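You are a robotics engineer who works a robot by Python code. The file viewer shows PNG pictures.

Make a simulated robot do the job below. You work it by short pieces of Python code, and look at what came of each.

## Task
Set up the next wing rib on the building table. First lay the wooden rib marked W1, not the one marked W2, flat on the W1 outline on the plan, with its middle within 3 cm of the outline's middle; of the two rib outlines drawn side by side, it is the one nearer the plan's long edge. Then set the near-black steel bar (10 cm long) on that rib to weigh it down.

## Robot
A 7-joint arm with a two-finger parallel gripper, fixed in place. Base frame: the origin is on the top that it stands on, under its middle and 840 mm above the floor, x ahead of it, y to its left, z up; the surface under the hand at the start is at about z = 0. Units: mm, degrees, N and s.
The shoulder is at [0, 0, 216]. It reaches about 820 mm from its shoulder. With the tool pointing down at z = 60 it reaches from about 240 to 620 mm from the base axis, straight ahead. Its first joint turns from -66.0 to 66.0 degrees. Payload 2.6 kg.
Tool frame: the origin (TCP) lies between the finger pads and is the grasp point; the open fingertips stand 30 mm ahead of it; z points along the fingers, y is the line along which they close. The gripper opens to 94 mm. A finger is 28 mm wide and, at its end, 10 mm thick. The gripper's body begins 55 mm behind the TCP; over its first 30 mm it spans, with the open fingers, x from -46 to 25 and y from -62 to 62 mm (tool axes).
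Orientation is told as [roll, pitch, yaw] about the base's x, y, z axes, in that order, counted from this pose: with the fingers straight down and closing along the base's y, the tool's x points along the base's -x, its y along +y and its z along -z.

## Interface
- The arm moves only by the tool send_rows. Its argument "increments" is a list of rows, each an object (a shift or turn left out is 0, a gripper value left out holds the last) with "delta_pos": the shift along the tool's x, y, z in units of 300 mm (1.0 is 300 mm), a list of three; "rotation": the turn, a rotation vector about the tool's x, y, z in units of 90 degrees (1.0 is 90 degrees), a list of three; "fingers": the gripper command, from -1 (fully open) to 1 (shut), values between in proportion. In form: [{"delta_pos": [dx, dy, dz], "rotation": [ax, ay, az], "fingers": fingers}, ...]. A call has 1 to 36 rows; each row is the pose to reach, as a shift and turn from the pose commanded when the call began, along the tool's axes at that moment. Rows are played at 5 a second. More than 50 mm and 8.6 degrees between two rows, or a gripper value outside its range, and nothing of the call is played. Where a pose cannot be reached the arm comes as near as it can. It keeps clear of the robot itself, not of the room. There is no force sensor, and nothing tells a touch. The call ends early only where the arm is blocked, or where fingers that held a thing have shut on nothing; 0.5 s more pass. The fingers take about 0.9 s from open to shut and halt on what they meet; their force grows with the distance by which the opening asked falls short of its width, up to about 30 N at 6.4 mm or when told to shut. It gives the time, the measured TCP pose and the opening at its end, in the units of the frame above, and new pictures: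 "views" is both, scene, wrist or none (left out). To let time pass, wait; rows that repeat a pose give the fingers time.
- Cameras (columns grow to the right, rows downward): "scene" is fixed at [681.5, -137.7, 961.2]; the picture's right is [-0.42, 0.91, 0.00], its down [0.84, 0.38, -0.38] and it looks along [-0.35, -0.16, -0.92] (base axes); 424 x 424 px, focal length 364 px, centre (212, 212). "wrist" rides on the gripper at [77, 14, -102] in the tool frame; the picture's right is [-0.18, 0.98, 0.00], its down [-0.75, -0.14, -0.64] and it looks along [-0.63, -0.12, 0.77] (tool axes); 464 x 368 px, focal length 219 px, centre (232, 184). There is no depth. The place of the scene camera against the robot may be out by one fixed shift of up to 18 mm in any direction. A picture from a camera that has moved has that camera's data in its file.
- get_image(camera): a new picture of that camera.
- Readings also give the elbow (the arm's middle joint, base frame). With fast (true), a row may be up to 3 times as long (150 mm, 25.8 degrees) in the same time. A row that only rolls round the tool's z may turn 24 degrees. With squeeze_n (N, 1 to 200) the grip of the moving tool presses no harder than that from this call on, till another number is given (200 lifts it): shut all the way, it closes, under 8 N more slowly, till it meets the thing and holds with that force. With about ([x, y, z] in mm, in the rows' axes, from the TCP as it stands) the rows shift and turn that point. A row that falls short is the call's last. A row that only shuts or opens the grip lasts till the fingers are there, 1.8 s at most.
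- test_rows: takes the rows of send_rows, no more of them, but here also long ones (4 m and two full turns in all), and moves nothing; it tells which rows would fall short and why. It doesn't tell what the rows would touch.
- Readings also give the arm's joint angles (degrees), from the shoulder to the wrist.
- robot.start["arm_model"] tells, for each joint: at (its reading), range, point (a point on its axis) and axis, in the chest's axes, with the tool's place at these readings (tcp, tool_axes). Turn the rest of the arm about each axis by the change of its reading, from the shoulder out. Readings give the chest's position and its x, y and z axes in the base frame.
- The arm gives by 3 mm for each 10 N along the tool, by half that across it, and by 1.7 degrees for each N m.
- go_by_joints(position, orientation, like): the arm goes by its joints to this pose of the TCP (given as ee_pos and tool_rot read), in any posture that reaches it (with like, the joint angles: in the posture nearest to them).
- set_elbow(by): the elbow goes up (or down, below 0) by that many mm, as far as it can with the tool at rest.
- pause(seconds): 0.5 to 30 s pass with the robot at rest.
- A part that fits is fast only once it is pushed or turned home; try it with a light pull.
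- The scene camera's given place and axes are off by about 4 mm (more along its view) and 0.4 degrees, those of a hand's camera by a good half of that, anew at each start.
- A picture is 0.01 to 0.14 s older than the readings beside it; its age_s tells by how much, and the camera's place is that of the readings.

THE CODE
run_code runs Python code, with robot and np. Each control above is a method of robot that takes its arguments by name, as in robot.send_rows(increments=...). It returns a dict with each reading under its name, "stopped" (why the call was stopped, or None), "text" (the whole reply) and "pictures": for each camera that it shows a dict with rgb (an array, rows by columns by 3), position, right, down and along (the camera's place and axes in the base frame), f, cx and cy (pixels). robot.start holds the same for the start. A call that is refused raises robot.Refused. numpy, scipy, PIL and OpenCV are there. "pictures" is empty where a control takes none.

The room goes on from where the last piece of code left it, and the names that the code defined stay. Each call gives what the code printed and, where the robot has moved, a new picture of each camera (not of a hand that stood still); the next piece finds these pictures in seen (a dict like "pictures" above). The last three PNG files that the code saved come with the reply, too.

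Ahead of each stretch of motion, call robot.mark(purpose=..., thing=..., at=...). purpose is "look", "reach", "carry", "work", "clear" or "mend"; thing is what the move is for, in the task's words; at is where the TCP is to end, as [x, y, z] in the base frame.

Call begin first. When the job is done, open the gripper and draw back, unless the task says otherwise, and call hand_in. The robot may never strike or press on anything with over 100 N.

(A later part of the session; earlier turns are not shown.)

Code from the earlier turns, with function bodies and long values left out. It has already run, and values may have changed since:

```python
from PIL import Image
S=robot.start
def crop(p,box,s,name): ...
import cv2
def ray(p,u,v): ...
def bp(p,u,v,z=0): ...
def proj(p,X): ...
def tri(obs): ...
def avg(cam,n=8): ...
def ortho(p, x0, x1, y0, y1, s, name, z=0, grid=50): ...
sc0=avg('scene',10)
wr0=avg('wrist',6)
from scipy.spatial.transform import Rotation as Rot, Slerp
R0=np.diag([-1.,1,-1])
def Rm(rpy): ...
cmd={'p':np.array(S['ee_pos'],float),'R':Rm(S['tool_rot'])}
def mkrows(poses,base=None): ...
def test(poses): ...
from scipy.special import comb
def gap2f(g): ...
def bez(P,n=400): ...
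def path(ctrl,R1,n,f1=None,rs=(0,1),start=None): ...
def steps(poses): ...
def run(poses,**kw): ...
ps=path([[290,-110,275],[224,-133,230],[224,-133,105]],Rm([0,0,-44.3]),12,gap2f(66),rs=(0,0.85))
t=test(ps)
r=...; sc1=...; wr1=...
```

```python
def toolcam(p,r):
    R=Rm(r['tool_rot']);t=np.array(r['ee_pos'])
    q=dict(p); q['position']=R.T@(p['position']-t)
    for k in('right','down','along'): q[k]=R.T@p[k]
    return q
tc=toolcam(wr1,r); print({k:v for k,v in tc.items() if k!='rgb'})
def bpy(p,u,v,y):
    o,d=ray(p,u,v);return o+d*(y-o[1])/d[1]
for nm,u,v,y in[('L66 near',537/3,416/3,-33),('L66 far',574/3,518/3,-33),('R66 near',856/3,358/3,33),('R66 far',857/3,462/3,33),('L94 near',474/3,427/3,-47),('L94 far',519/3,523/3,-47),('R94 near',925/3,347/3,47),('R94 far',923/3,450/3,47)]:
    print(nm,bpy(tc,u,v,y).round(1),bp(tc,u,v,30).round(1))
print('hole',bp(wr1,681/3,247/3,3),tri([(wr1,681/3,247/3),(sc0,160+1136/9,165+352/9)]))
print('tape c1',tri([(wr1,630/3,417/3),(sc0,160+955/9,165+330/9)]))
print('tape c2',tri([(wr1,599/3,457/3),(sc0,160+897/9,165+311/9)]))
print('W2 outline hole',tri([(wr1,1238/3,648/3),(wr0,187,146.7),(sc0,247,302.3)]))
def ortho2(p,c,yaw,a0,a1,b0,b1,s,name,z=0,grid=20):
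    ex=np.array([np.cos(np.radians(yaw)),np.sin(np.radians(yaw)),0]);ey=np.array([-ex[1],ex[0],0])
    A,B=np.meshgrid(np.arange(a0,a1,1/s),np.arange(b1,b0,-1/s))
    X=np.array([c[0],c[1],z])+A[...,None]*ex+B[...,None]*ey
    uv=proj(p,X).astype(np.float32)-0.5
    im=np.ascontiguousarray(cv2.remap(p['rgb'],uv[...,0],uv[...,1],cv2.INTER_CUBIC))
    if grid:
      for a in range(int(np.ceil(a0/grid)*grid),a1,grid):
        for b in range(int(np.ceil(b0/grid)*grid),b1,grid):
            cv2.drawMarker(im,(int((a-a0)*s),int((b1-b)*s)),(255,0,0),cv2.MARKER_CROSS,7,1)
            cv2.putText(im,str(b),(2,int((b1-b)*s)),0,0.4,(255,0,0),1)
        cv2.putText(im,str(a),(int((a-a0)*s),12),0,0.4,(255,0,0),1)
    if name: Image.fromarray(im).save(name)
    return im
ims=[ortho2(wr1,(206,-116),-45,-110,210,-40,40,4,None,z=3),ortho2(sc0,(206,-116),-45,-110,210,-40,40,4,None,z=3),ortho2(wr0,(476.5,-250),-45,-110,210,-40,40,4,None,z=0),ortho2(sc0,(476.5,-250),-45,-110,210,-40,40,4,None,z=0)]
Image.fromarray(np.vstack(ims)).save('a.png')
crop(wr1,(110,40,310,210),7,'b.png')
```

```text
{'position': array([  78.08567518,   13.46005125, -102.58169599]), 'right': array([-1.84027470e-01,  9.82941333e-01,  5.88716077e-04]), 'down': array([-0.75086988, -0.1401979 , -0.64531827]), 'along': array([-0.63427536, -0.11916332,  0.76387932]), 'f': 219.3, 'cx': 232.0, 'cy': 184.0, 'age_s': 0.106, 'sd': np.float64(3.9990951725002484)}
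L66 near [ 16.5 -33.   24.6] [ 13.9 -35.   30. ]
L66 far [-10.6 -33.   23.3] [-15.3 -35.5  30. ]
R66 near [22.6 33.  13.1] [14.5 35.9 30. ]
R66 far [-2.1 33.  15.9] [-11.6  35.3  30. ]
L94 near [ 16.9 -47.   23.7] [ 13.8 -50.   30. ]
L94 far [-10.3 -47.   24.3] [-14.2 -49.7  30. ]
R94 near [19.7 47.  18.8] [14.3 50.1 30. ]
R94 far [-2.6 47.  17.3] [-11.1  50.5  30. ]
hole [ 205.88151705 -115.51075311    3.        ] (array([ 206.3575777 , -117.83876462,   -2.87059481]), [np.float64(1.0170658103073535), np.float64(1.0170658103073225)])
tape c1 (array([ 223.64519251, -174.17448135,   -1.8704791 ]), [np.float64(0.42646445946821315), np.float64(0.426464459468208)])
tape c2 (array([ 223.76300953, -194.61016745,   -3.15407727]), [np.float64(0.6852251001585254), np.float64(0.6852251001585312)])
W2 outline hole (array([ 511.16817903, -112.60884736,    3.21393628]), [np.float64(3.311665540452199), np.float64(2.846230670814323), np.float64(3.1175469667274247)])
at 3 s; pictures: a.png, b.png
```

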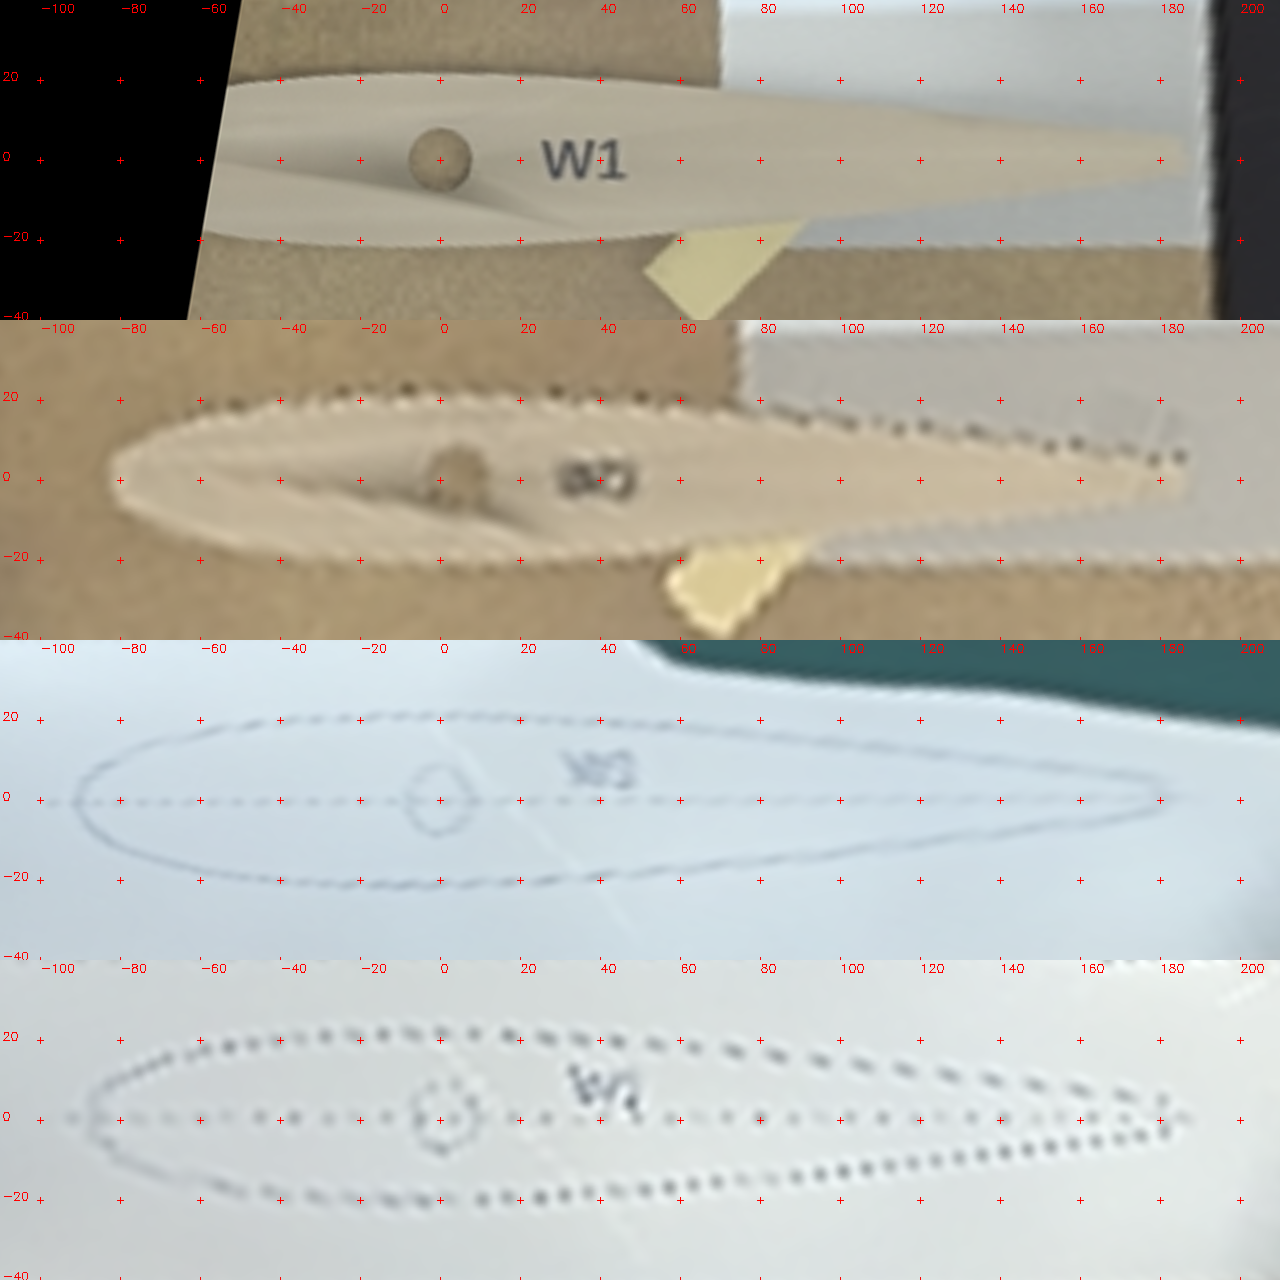

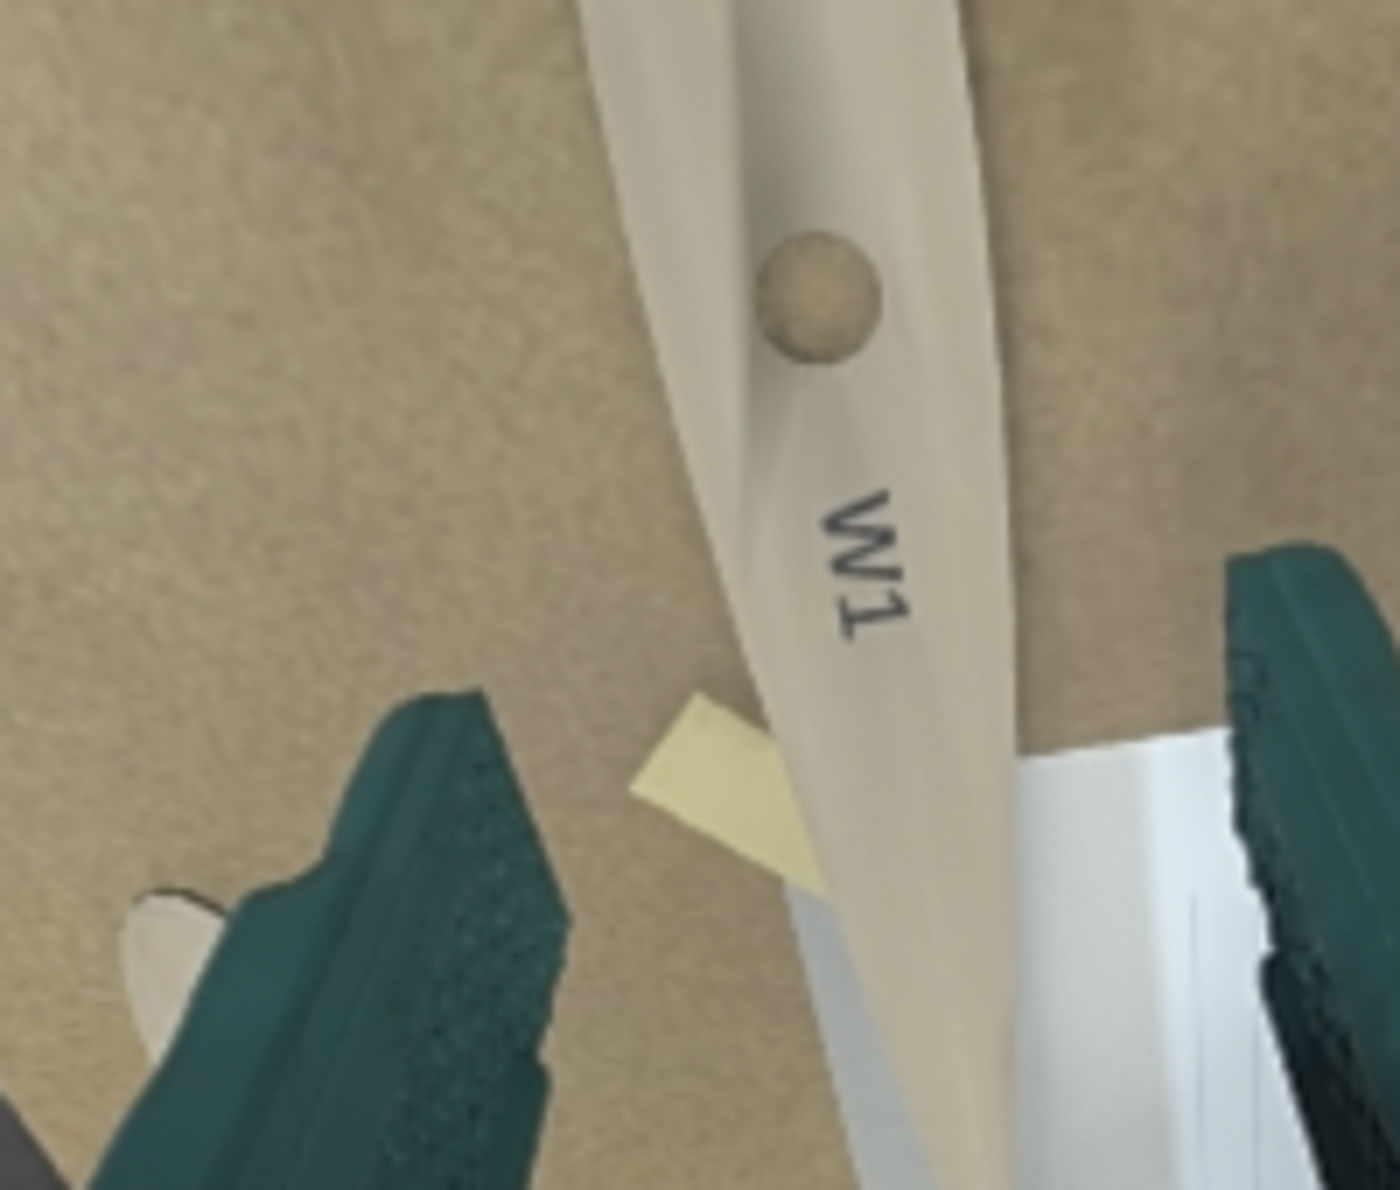

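```python
G=np.array([219.0,-129.0,30.3])
ps=path([[219,-129,70],G],Rm([0,0,-45]),6)
t=test(ps)
if 'every row' in t['text']:
    robot.mark(purpose='reach',thing='wooden rib marked W1',at=G.tolist())
    r=run(ps)
    wr2=avg('wrist',6)
    crop(wr2,(100,20,360,240),5,'a.png')
    ortho2(wr2,(206,-116),-45,-80,140,-60,60,5,'b.png',z=3)
```

```text
every row is in reach
time: 4.3
ee_pos: [218.7, -128.8, 30.7]
tool_rot: [0.2, 0.3, -45.0]
finger_gap: 66.0
joint angles: [19.1, 16.1, -12.1, 142.0, 2.5, 26.2, -0.8]
elbow: [105.6, -40.8, 506.6]
joints allow a turn about the tool's z of: [300.0, -200.0]
chest position: [0.2, 0.3, 216.4]
chest axes: [[1.0, 0.0, 0.0], [0.0, 1.0, 0.0], [0.0, 0.0, 1.0]] | stopped: None
at 5 s; pictures: scene, wrist, a.png, b.png
```

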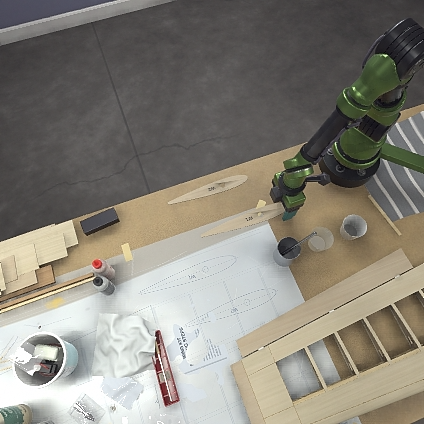

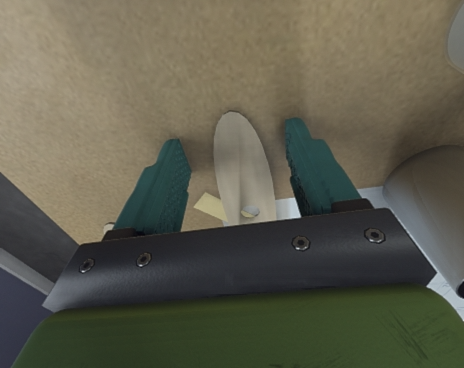

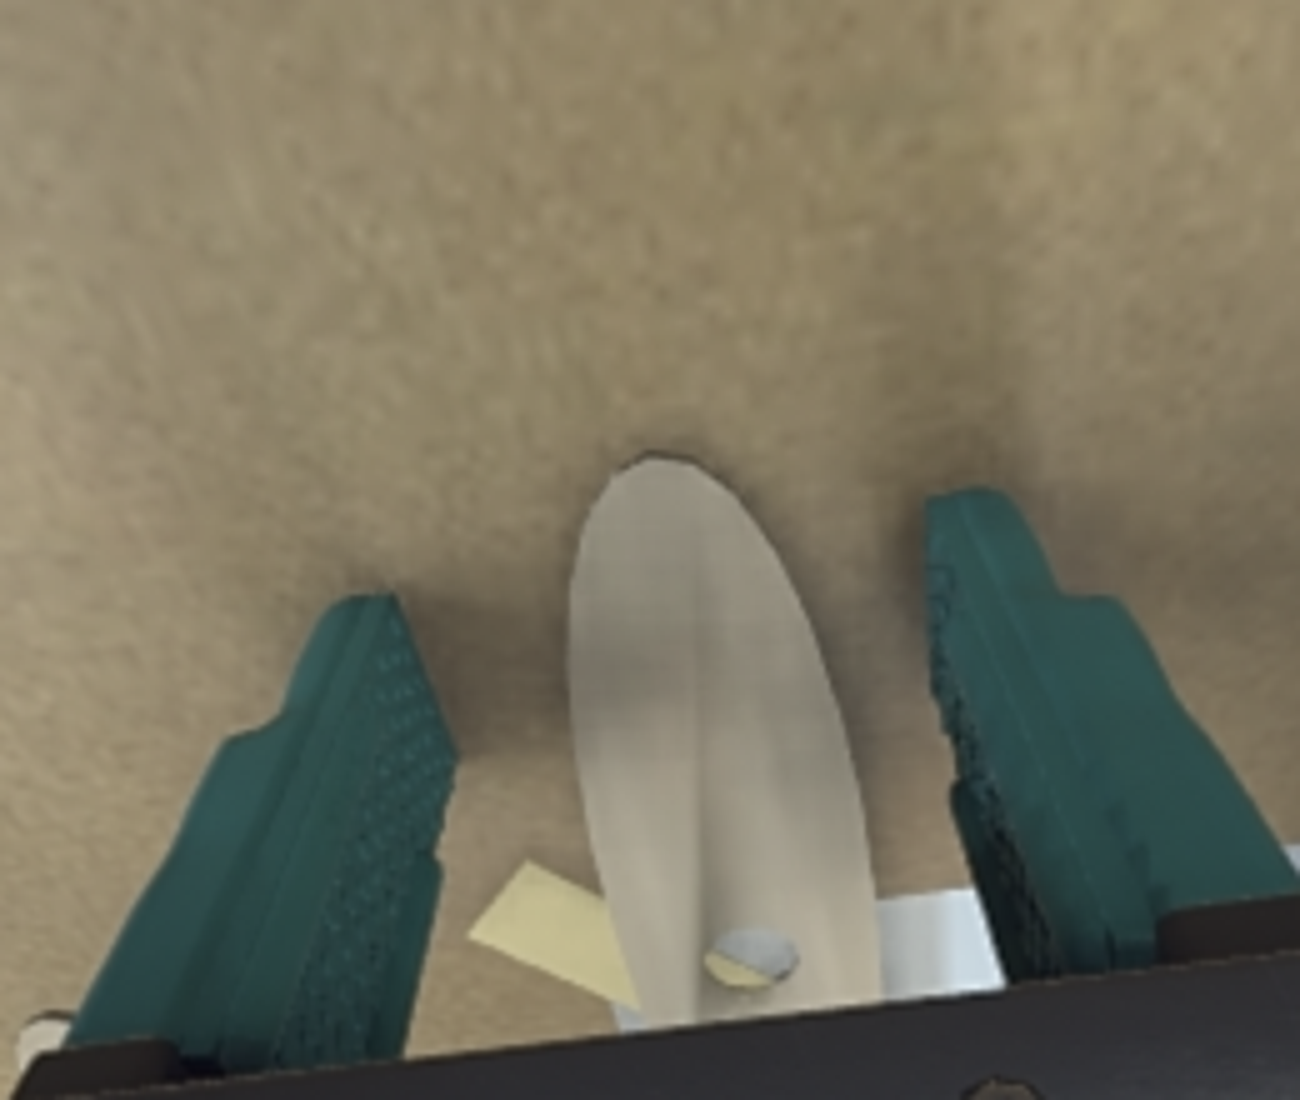

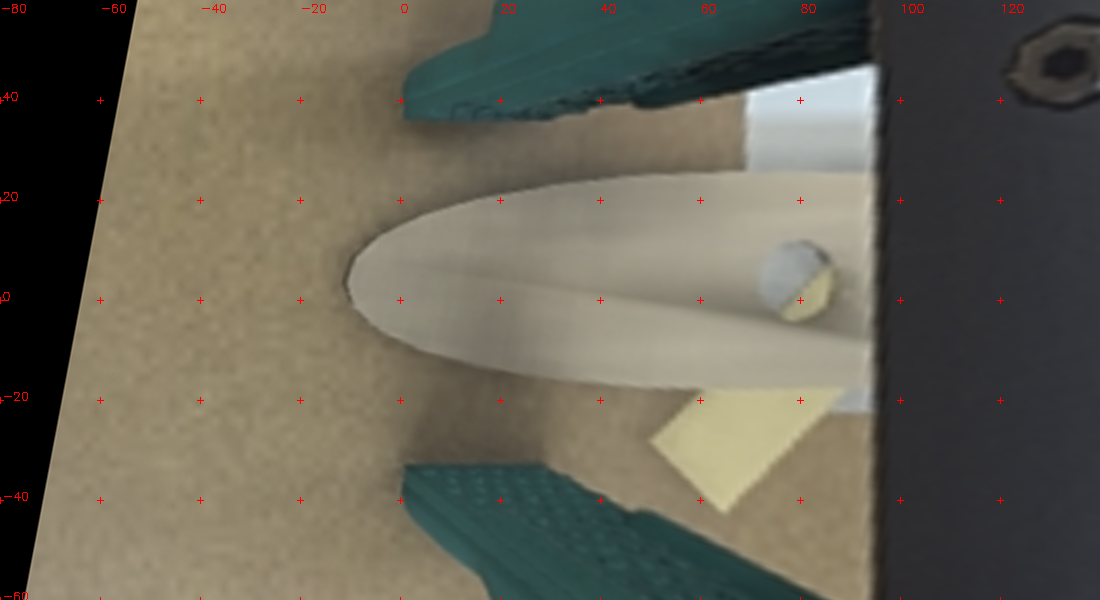

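```python
sc2=avg('scene',6); wr2b=avg('wrist',6)
ims=[ortho2(wr2,(206,-116),-45,-30,290,-40,40,4,None,z=3),ortho2(wr2b,(206,-116),-45,-30,290,-40,40,4,None,z=3),ortho2(sc2,(206,-116),-45,-30,290,-40,40,4,None,z=3)]
Image.fromarray(np.vstack(ims)).save('a.png')
d=np.abs(sc2['rgb'].astype(int)-sc1['rgb']).max(-1)
Image.fromarray(np.hstack([np.clip(d*4,0,255).astype(np.uint8)[...,None].repeat(3,-1),sc2['rgb']])).resize((1696,848),Image.BICUBIC).save('b.png')
crop(sc2,(190,130,380,280),7,'c.png')
print(robot.get_image(camera='scene')['text'])
```

```text
taken
at 5 s; pictures: a.png, b.png, c.png
```

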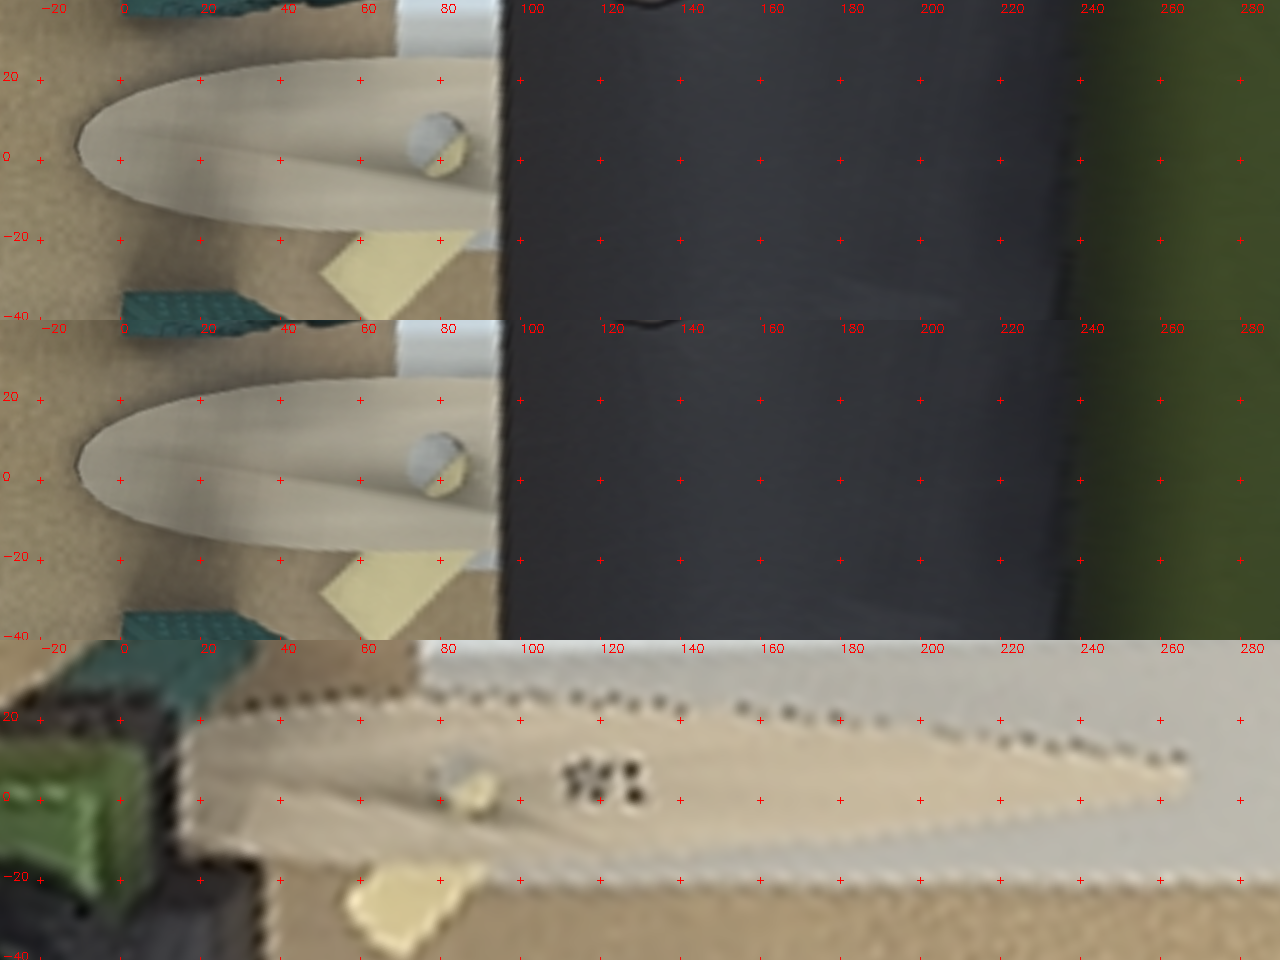

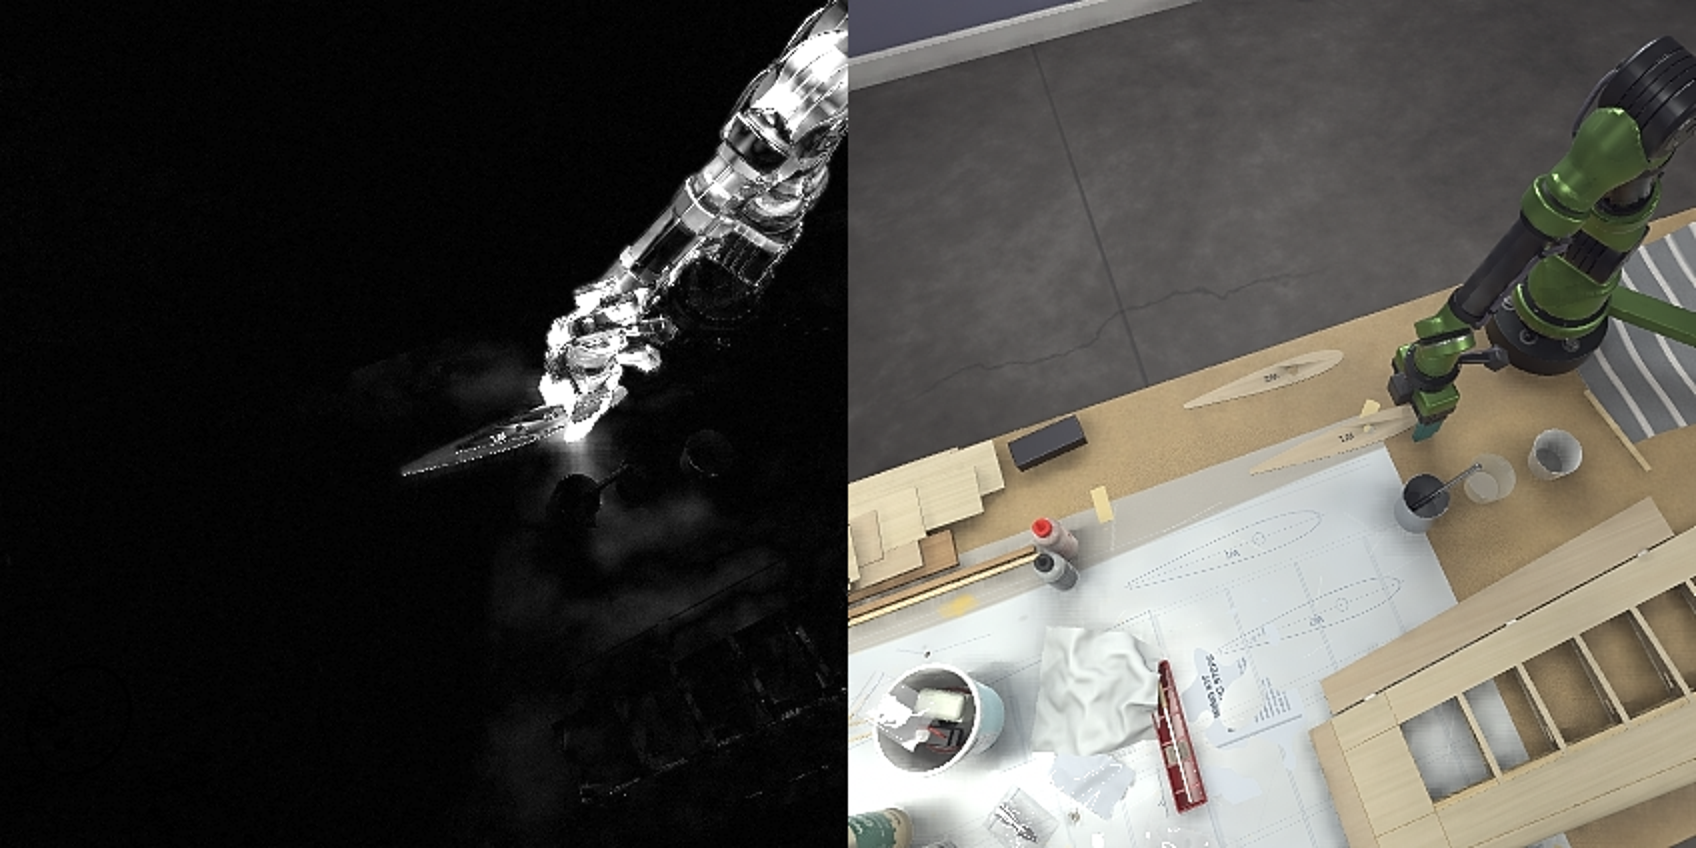

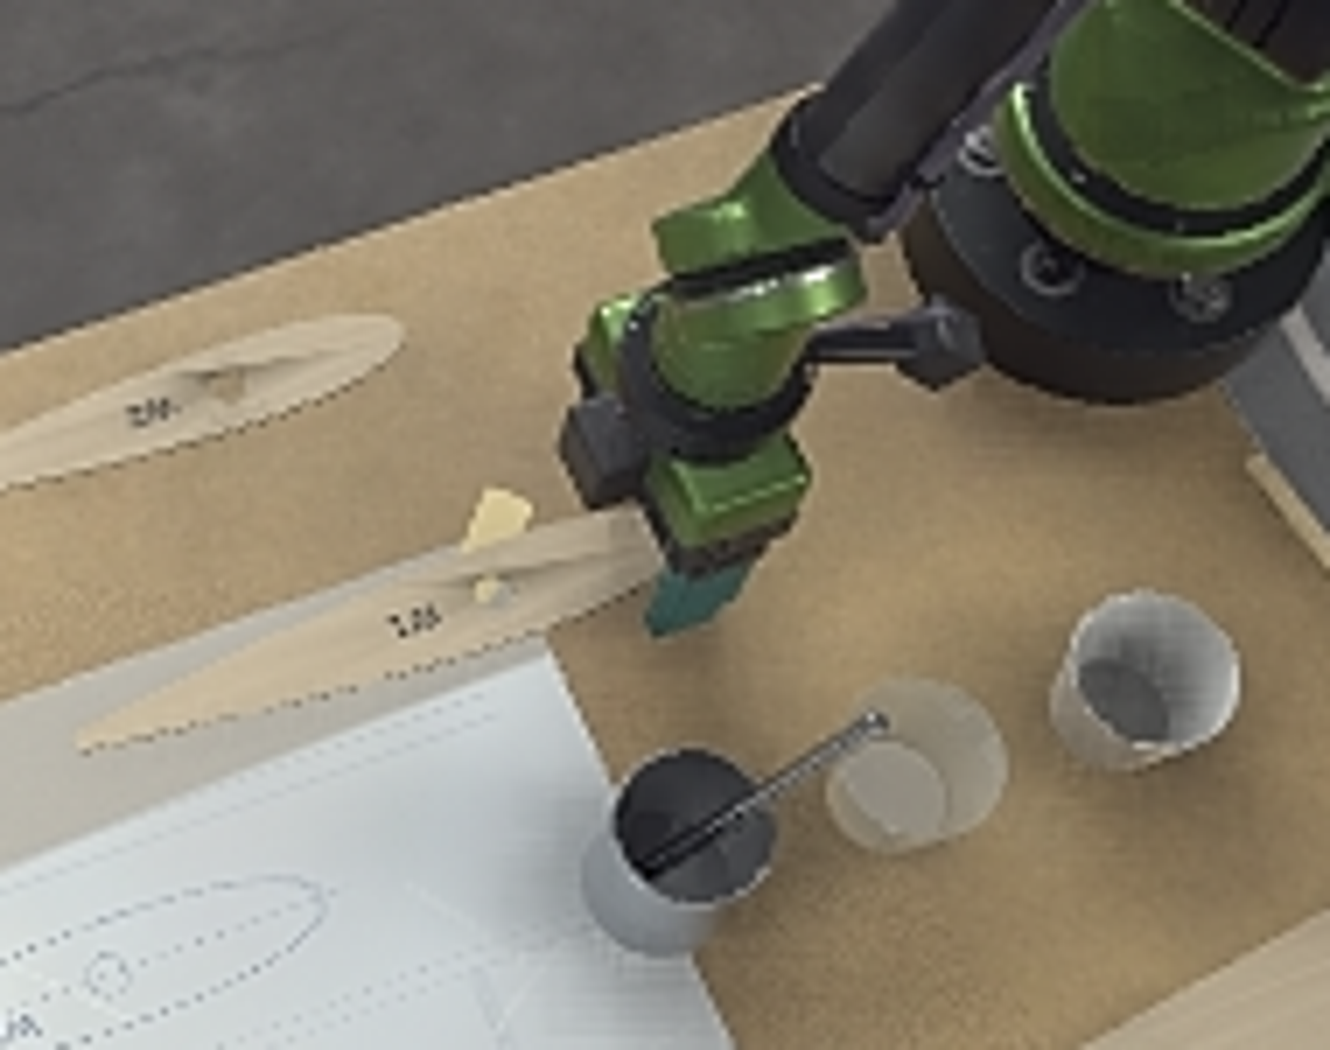

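```python
G=np.array([277.5,-183.7,30.3])
p0=cmd['p']
ps=path([[p0[0]+3,p0[1]-3,50],[G[0]-2,G[1]+2,50],G],Rm([0,0,-44.7]),7)
t=test(ps)
if 'every row' in t['text']:
    robot.mark(purpose='mend',thing='wooden rib marked W1',at=G.tolist())
    r=run(ps)
    wr3=avg('wrist',6)
    crop(wr3,(100,20,360,240),5,'a.png')
    ortho2(wr3,r['ee_pos'][:2],-44.7,-80,90,-60,60,6,'b.png',z=3)
```

```text
every row is in reach
time: 6.3
ee_pos: [276.7, -184.9, 30.2]
tool_rot: [-0.1, -0.2, -44.6]
finger_gap: 65.9
joint angles: [22.9, 25.2, -11.9, 125.7, 1.1, 34.6, -6.6]
elbow: [142.0, -67.5, 484.2]
joints allow a turn about the tool's z of: [290.0, -200.0]
chest position: [0.2, 0.3, 216.4]
chest axes: [[1.0, 0.0, 0.0], [0.0, 1.0, 0.0], [0.0, 0.0, 1.0]] | stopped: None
at 6 s; pictures: scene, wrist, a.png, b.png
```

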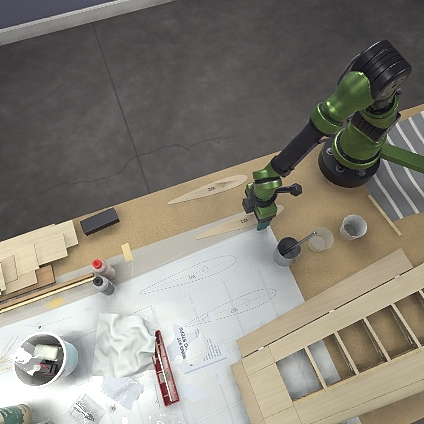

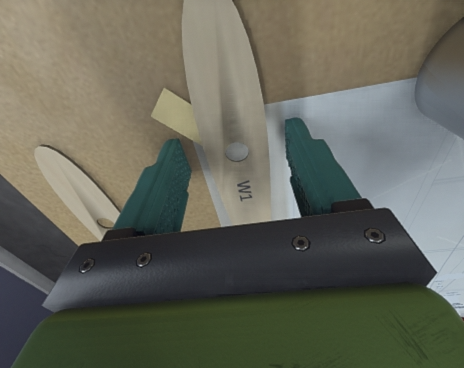

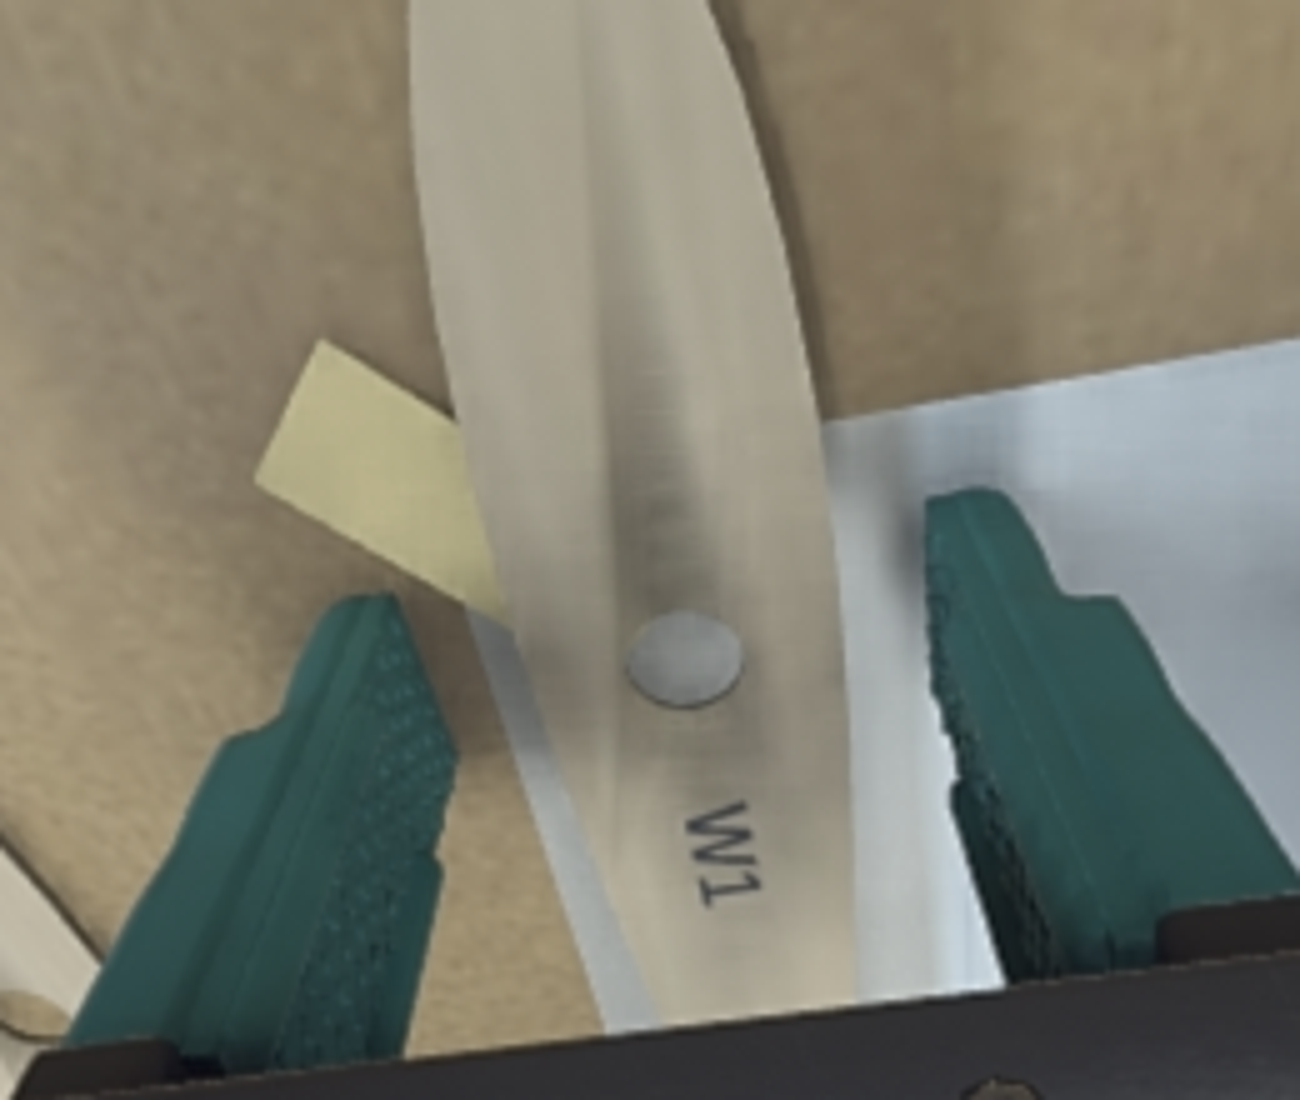

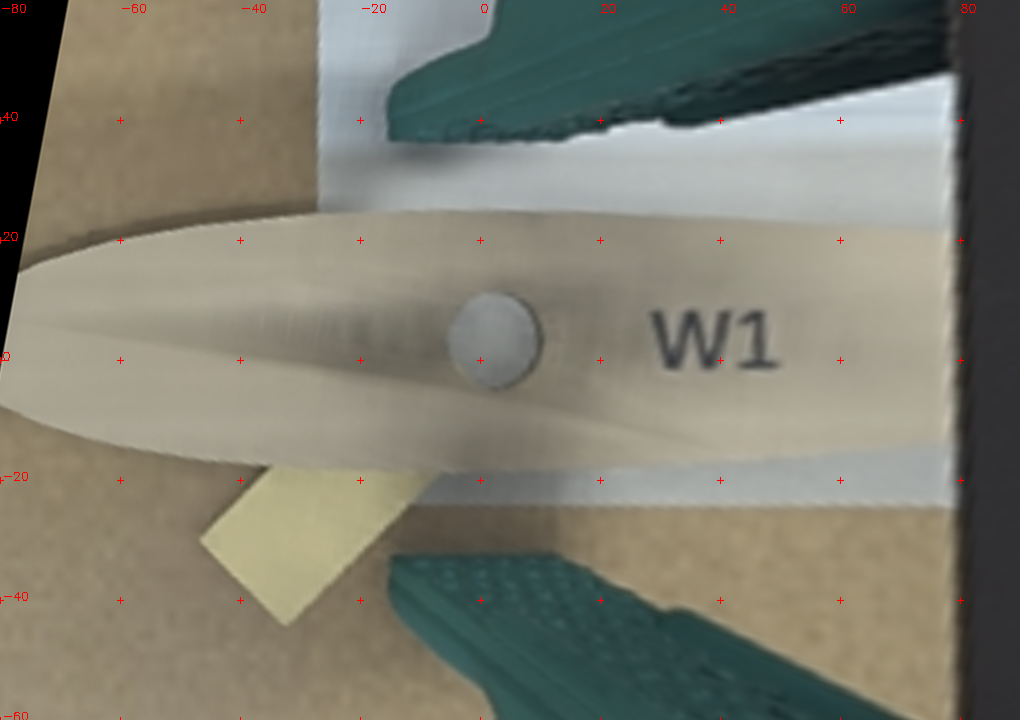

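```python
robot.mark(purpose='reach',thing='wooden rib marked W1',at=G.tolist())
r=run([(cmd['p'],cmd['R'],1.0)],squeeze_n=14)
wr4=avg('wrist',6); sc4=avg('scene',3); r4=r
crop(wr4,(100,20,360,240),5,'a.png')
ortho2(wr4,r['ee_pos'][:2],-44.7,-80,90,-60,60,6,'b.png',z=3)
ortho2(sc4,r['ee_pos'][:2],-44.7,-110,210,-60,60,4,'c.png',z=3)
```

```text
time: 8.3
ee_pos: [276.8, -184.9, 30.1]
tool_rot: [0.0, -0.1, -44.6]
finger_gap: 41.5
joint angles: [23.0, 25.2, -11.8, 125.7, 1.1, 34.7, -6.7]
elbow: [142.0, -67.5, 484.2]
joints allow a turn about the tool's z of: [290.0, -200.0]
chest position: [0.2, 0.3, 216.4]
chest axes: [[1.0, 0.0, 0.0], [0.0, 1.0, 0.0], [0.0, 0.0, 1.0]] | stopped: None
at 8 s; pictures: scene, wrist, a.png, b.png, c.png
```

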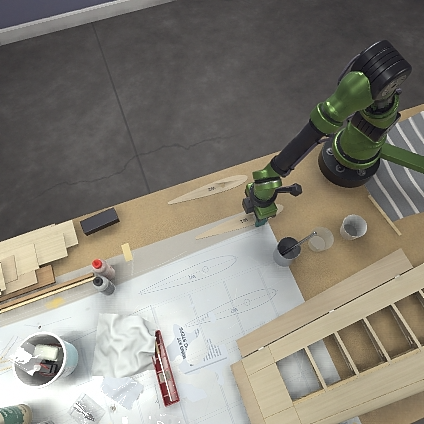

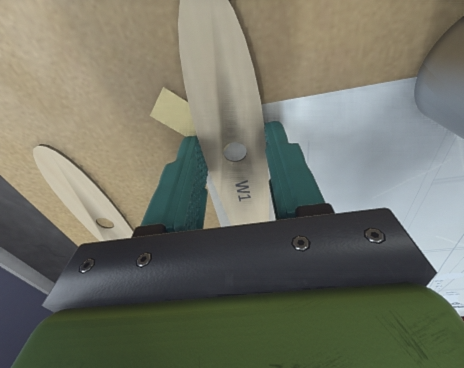

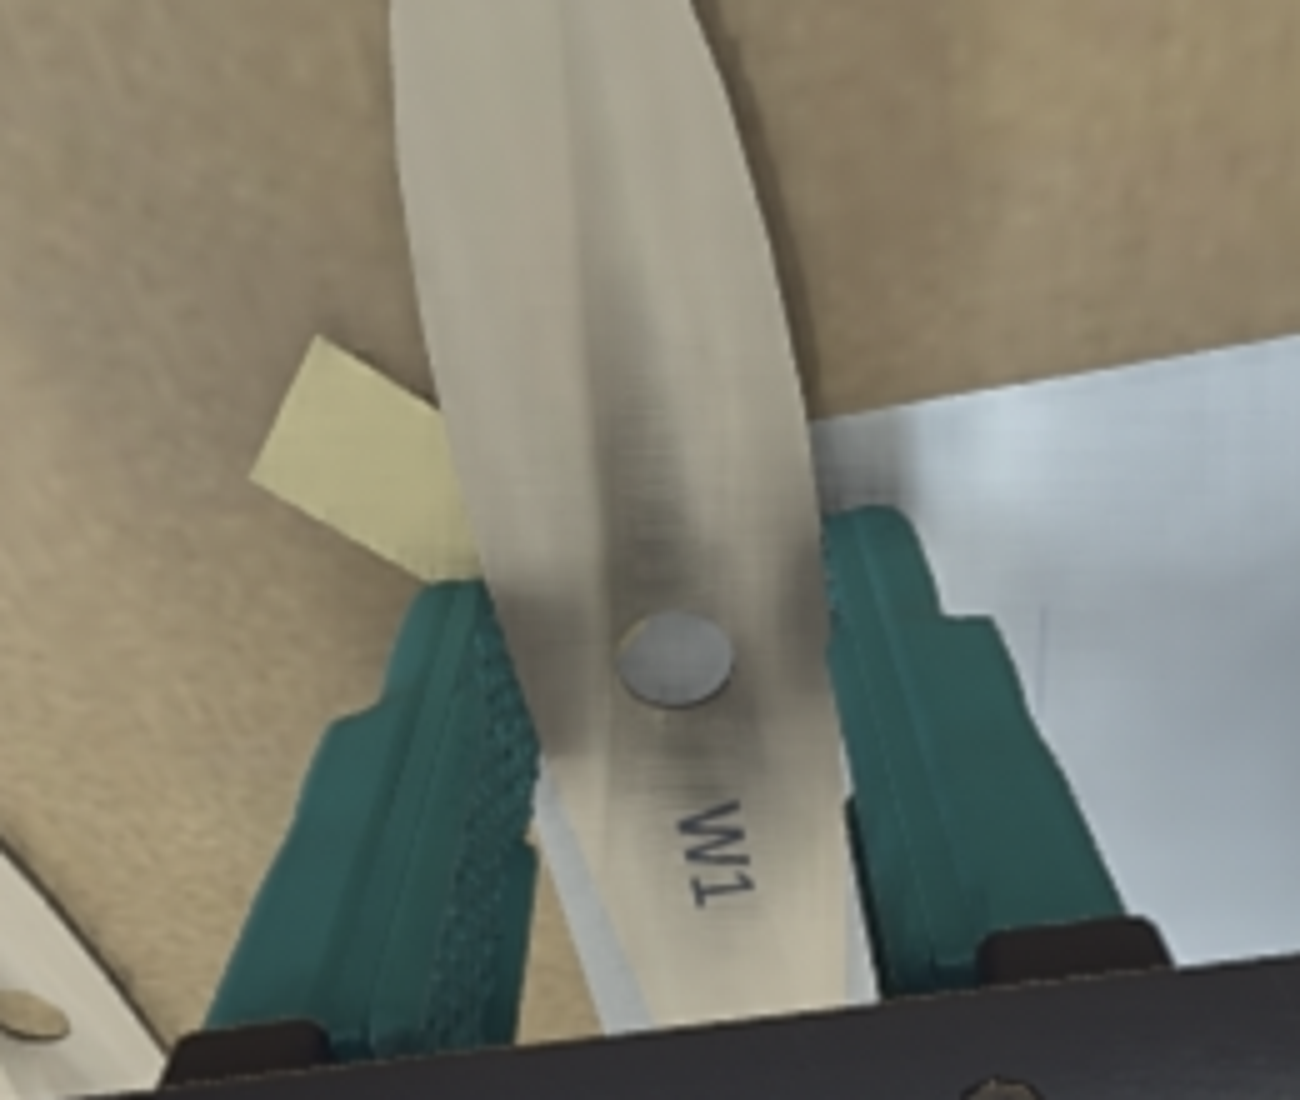

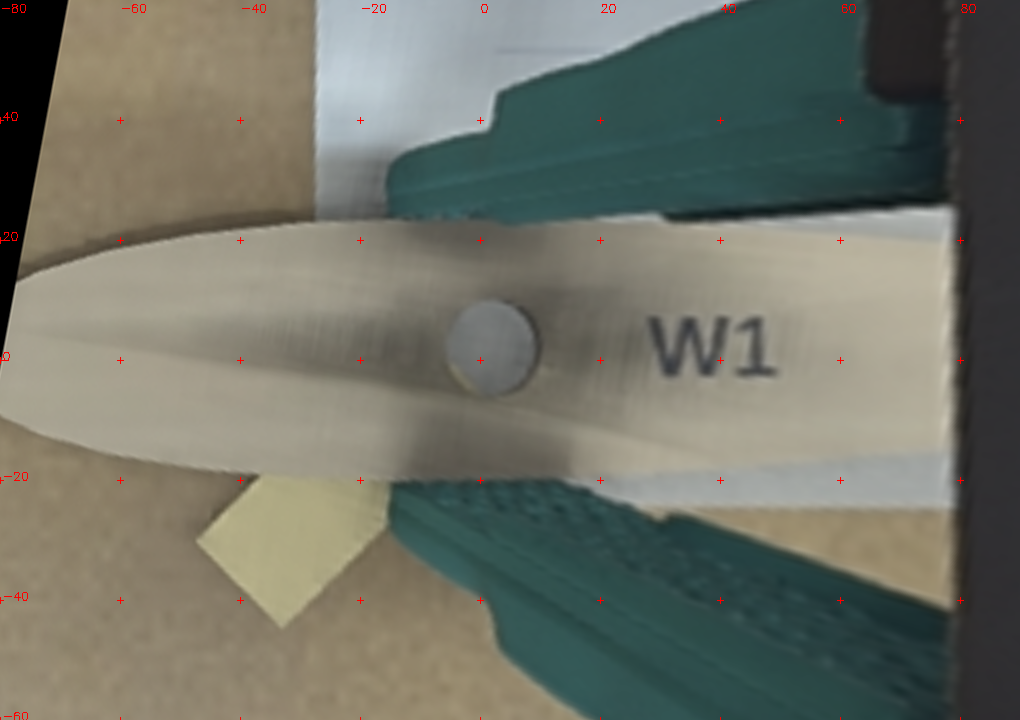

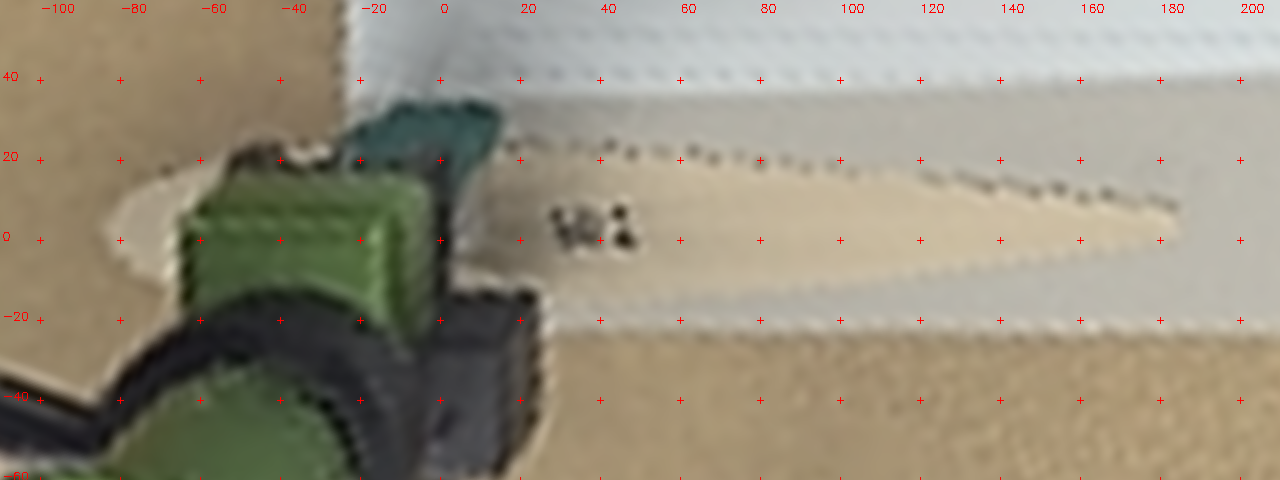

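```python
T=np.array([473.0,-249.3,30.5])
p0=cmd['p']
ps=path([[p0[0],p0[1],95],[p0[0]+40,p0[1]-15,95],[T[0],T[1],100],[T[0],T[1],46]],Rm([0,0,-45.6]),13,rs=(0.1,0.9))
for t in ps: print(t[0].round())
t=test(ps)
if 'every row' in t['text']:
    robot.mark(purpose='carry',thing='wooden rib marked W1',at=T.tolist())
    r=run(ps)
    wr5=avg('wrist',6); sc5=avg('scene',3); r5=r
    crop(wr5,(0,0,464,300),3,'a.png')
    ortho2(wr5,(476.5,-250),-45,-100,120,-80,80,5,'b.png',z=0)
    ortho2(sc5,(476.5,-250),-45,-110,210,-60,60,4,'c.png',z=18)
```

```text
[ 278. -184.   34.]
[ 278. -184.   45.]
[ 284. -186.   61.]
[ 300. -192.   77.]
[ 324. -200.   86.]
[ 353. -209.   89.]
[ 382. -219.   89.]
[ 410. -229.   86.]
[ 436. -237.   80.]
[ 456. -244.   71.]
[ 469. -248.   60.]
[ 473. -249.   50.]
[ 473. -249.   46.]
every row is in reach
time: 11.4
ee_pos: [472.1, -250.1, 44.2]
tool_rot: [0.0, 0.3, -45.7]
finger_gap: 41.5
joint angles: [21.3, 52.0, -11.5, 71.1, -8.2, 68.4, -7.2]
elbow: [238.9, -100.5, 386.2]
joints allow a turn about the tool's z of: [250.0, -190.0]
chest position: [0.2, 0.3, 216.4]
chest axes: [[1.0, 0.0, 0.0], [0.0, 1.0, 0.0], [0.0, 0.0, 1.0]] | stopped: None
at 11 s; pictures: scene, wrist, a.png, b.png, c.png
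```

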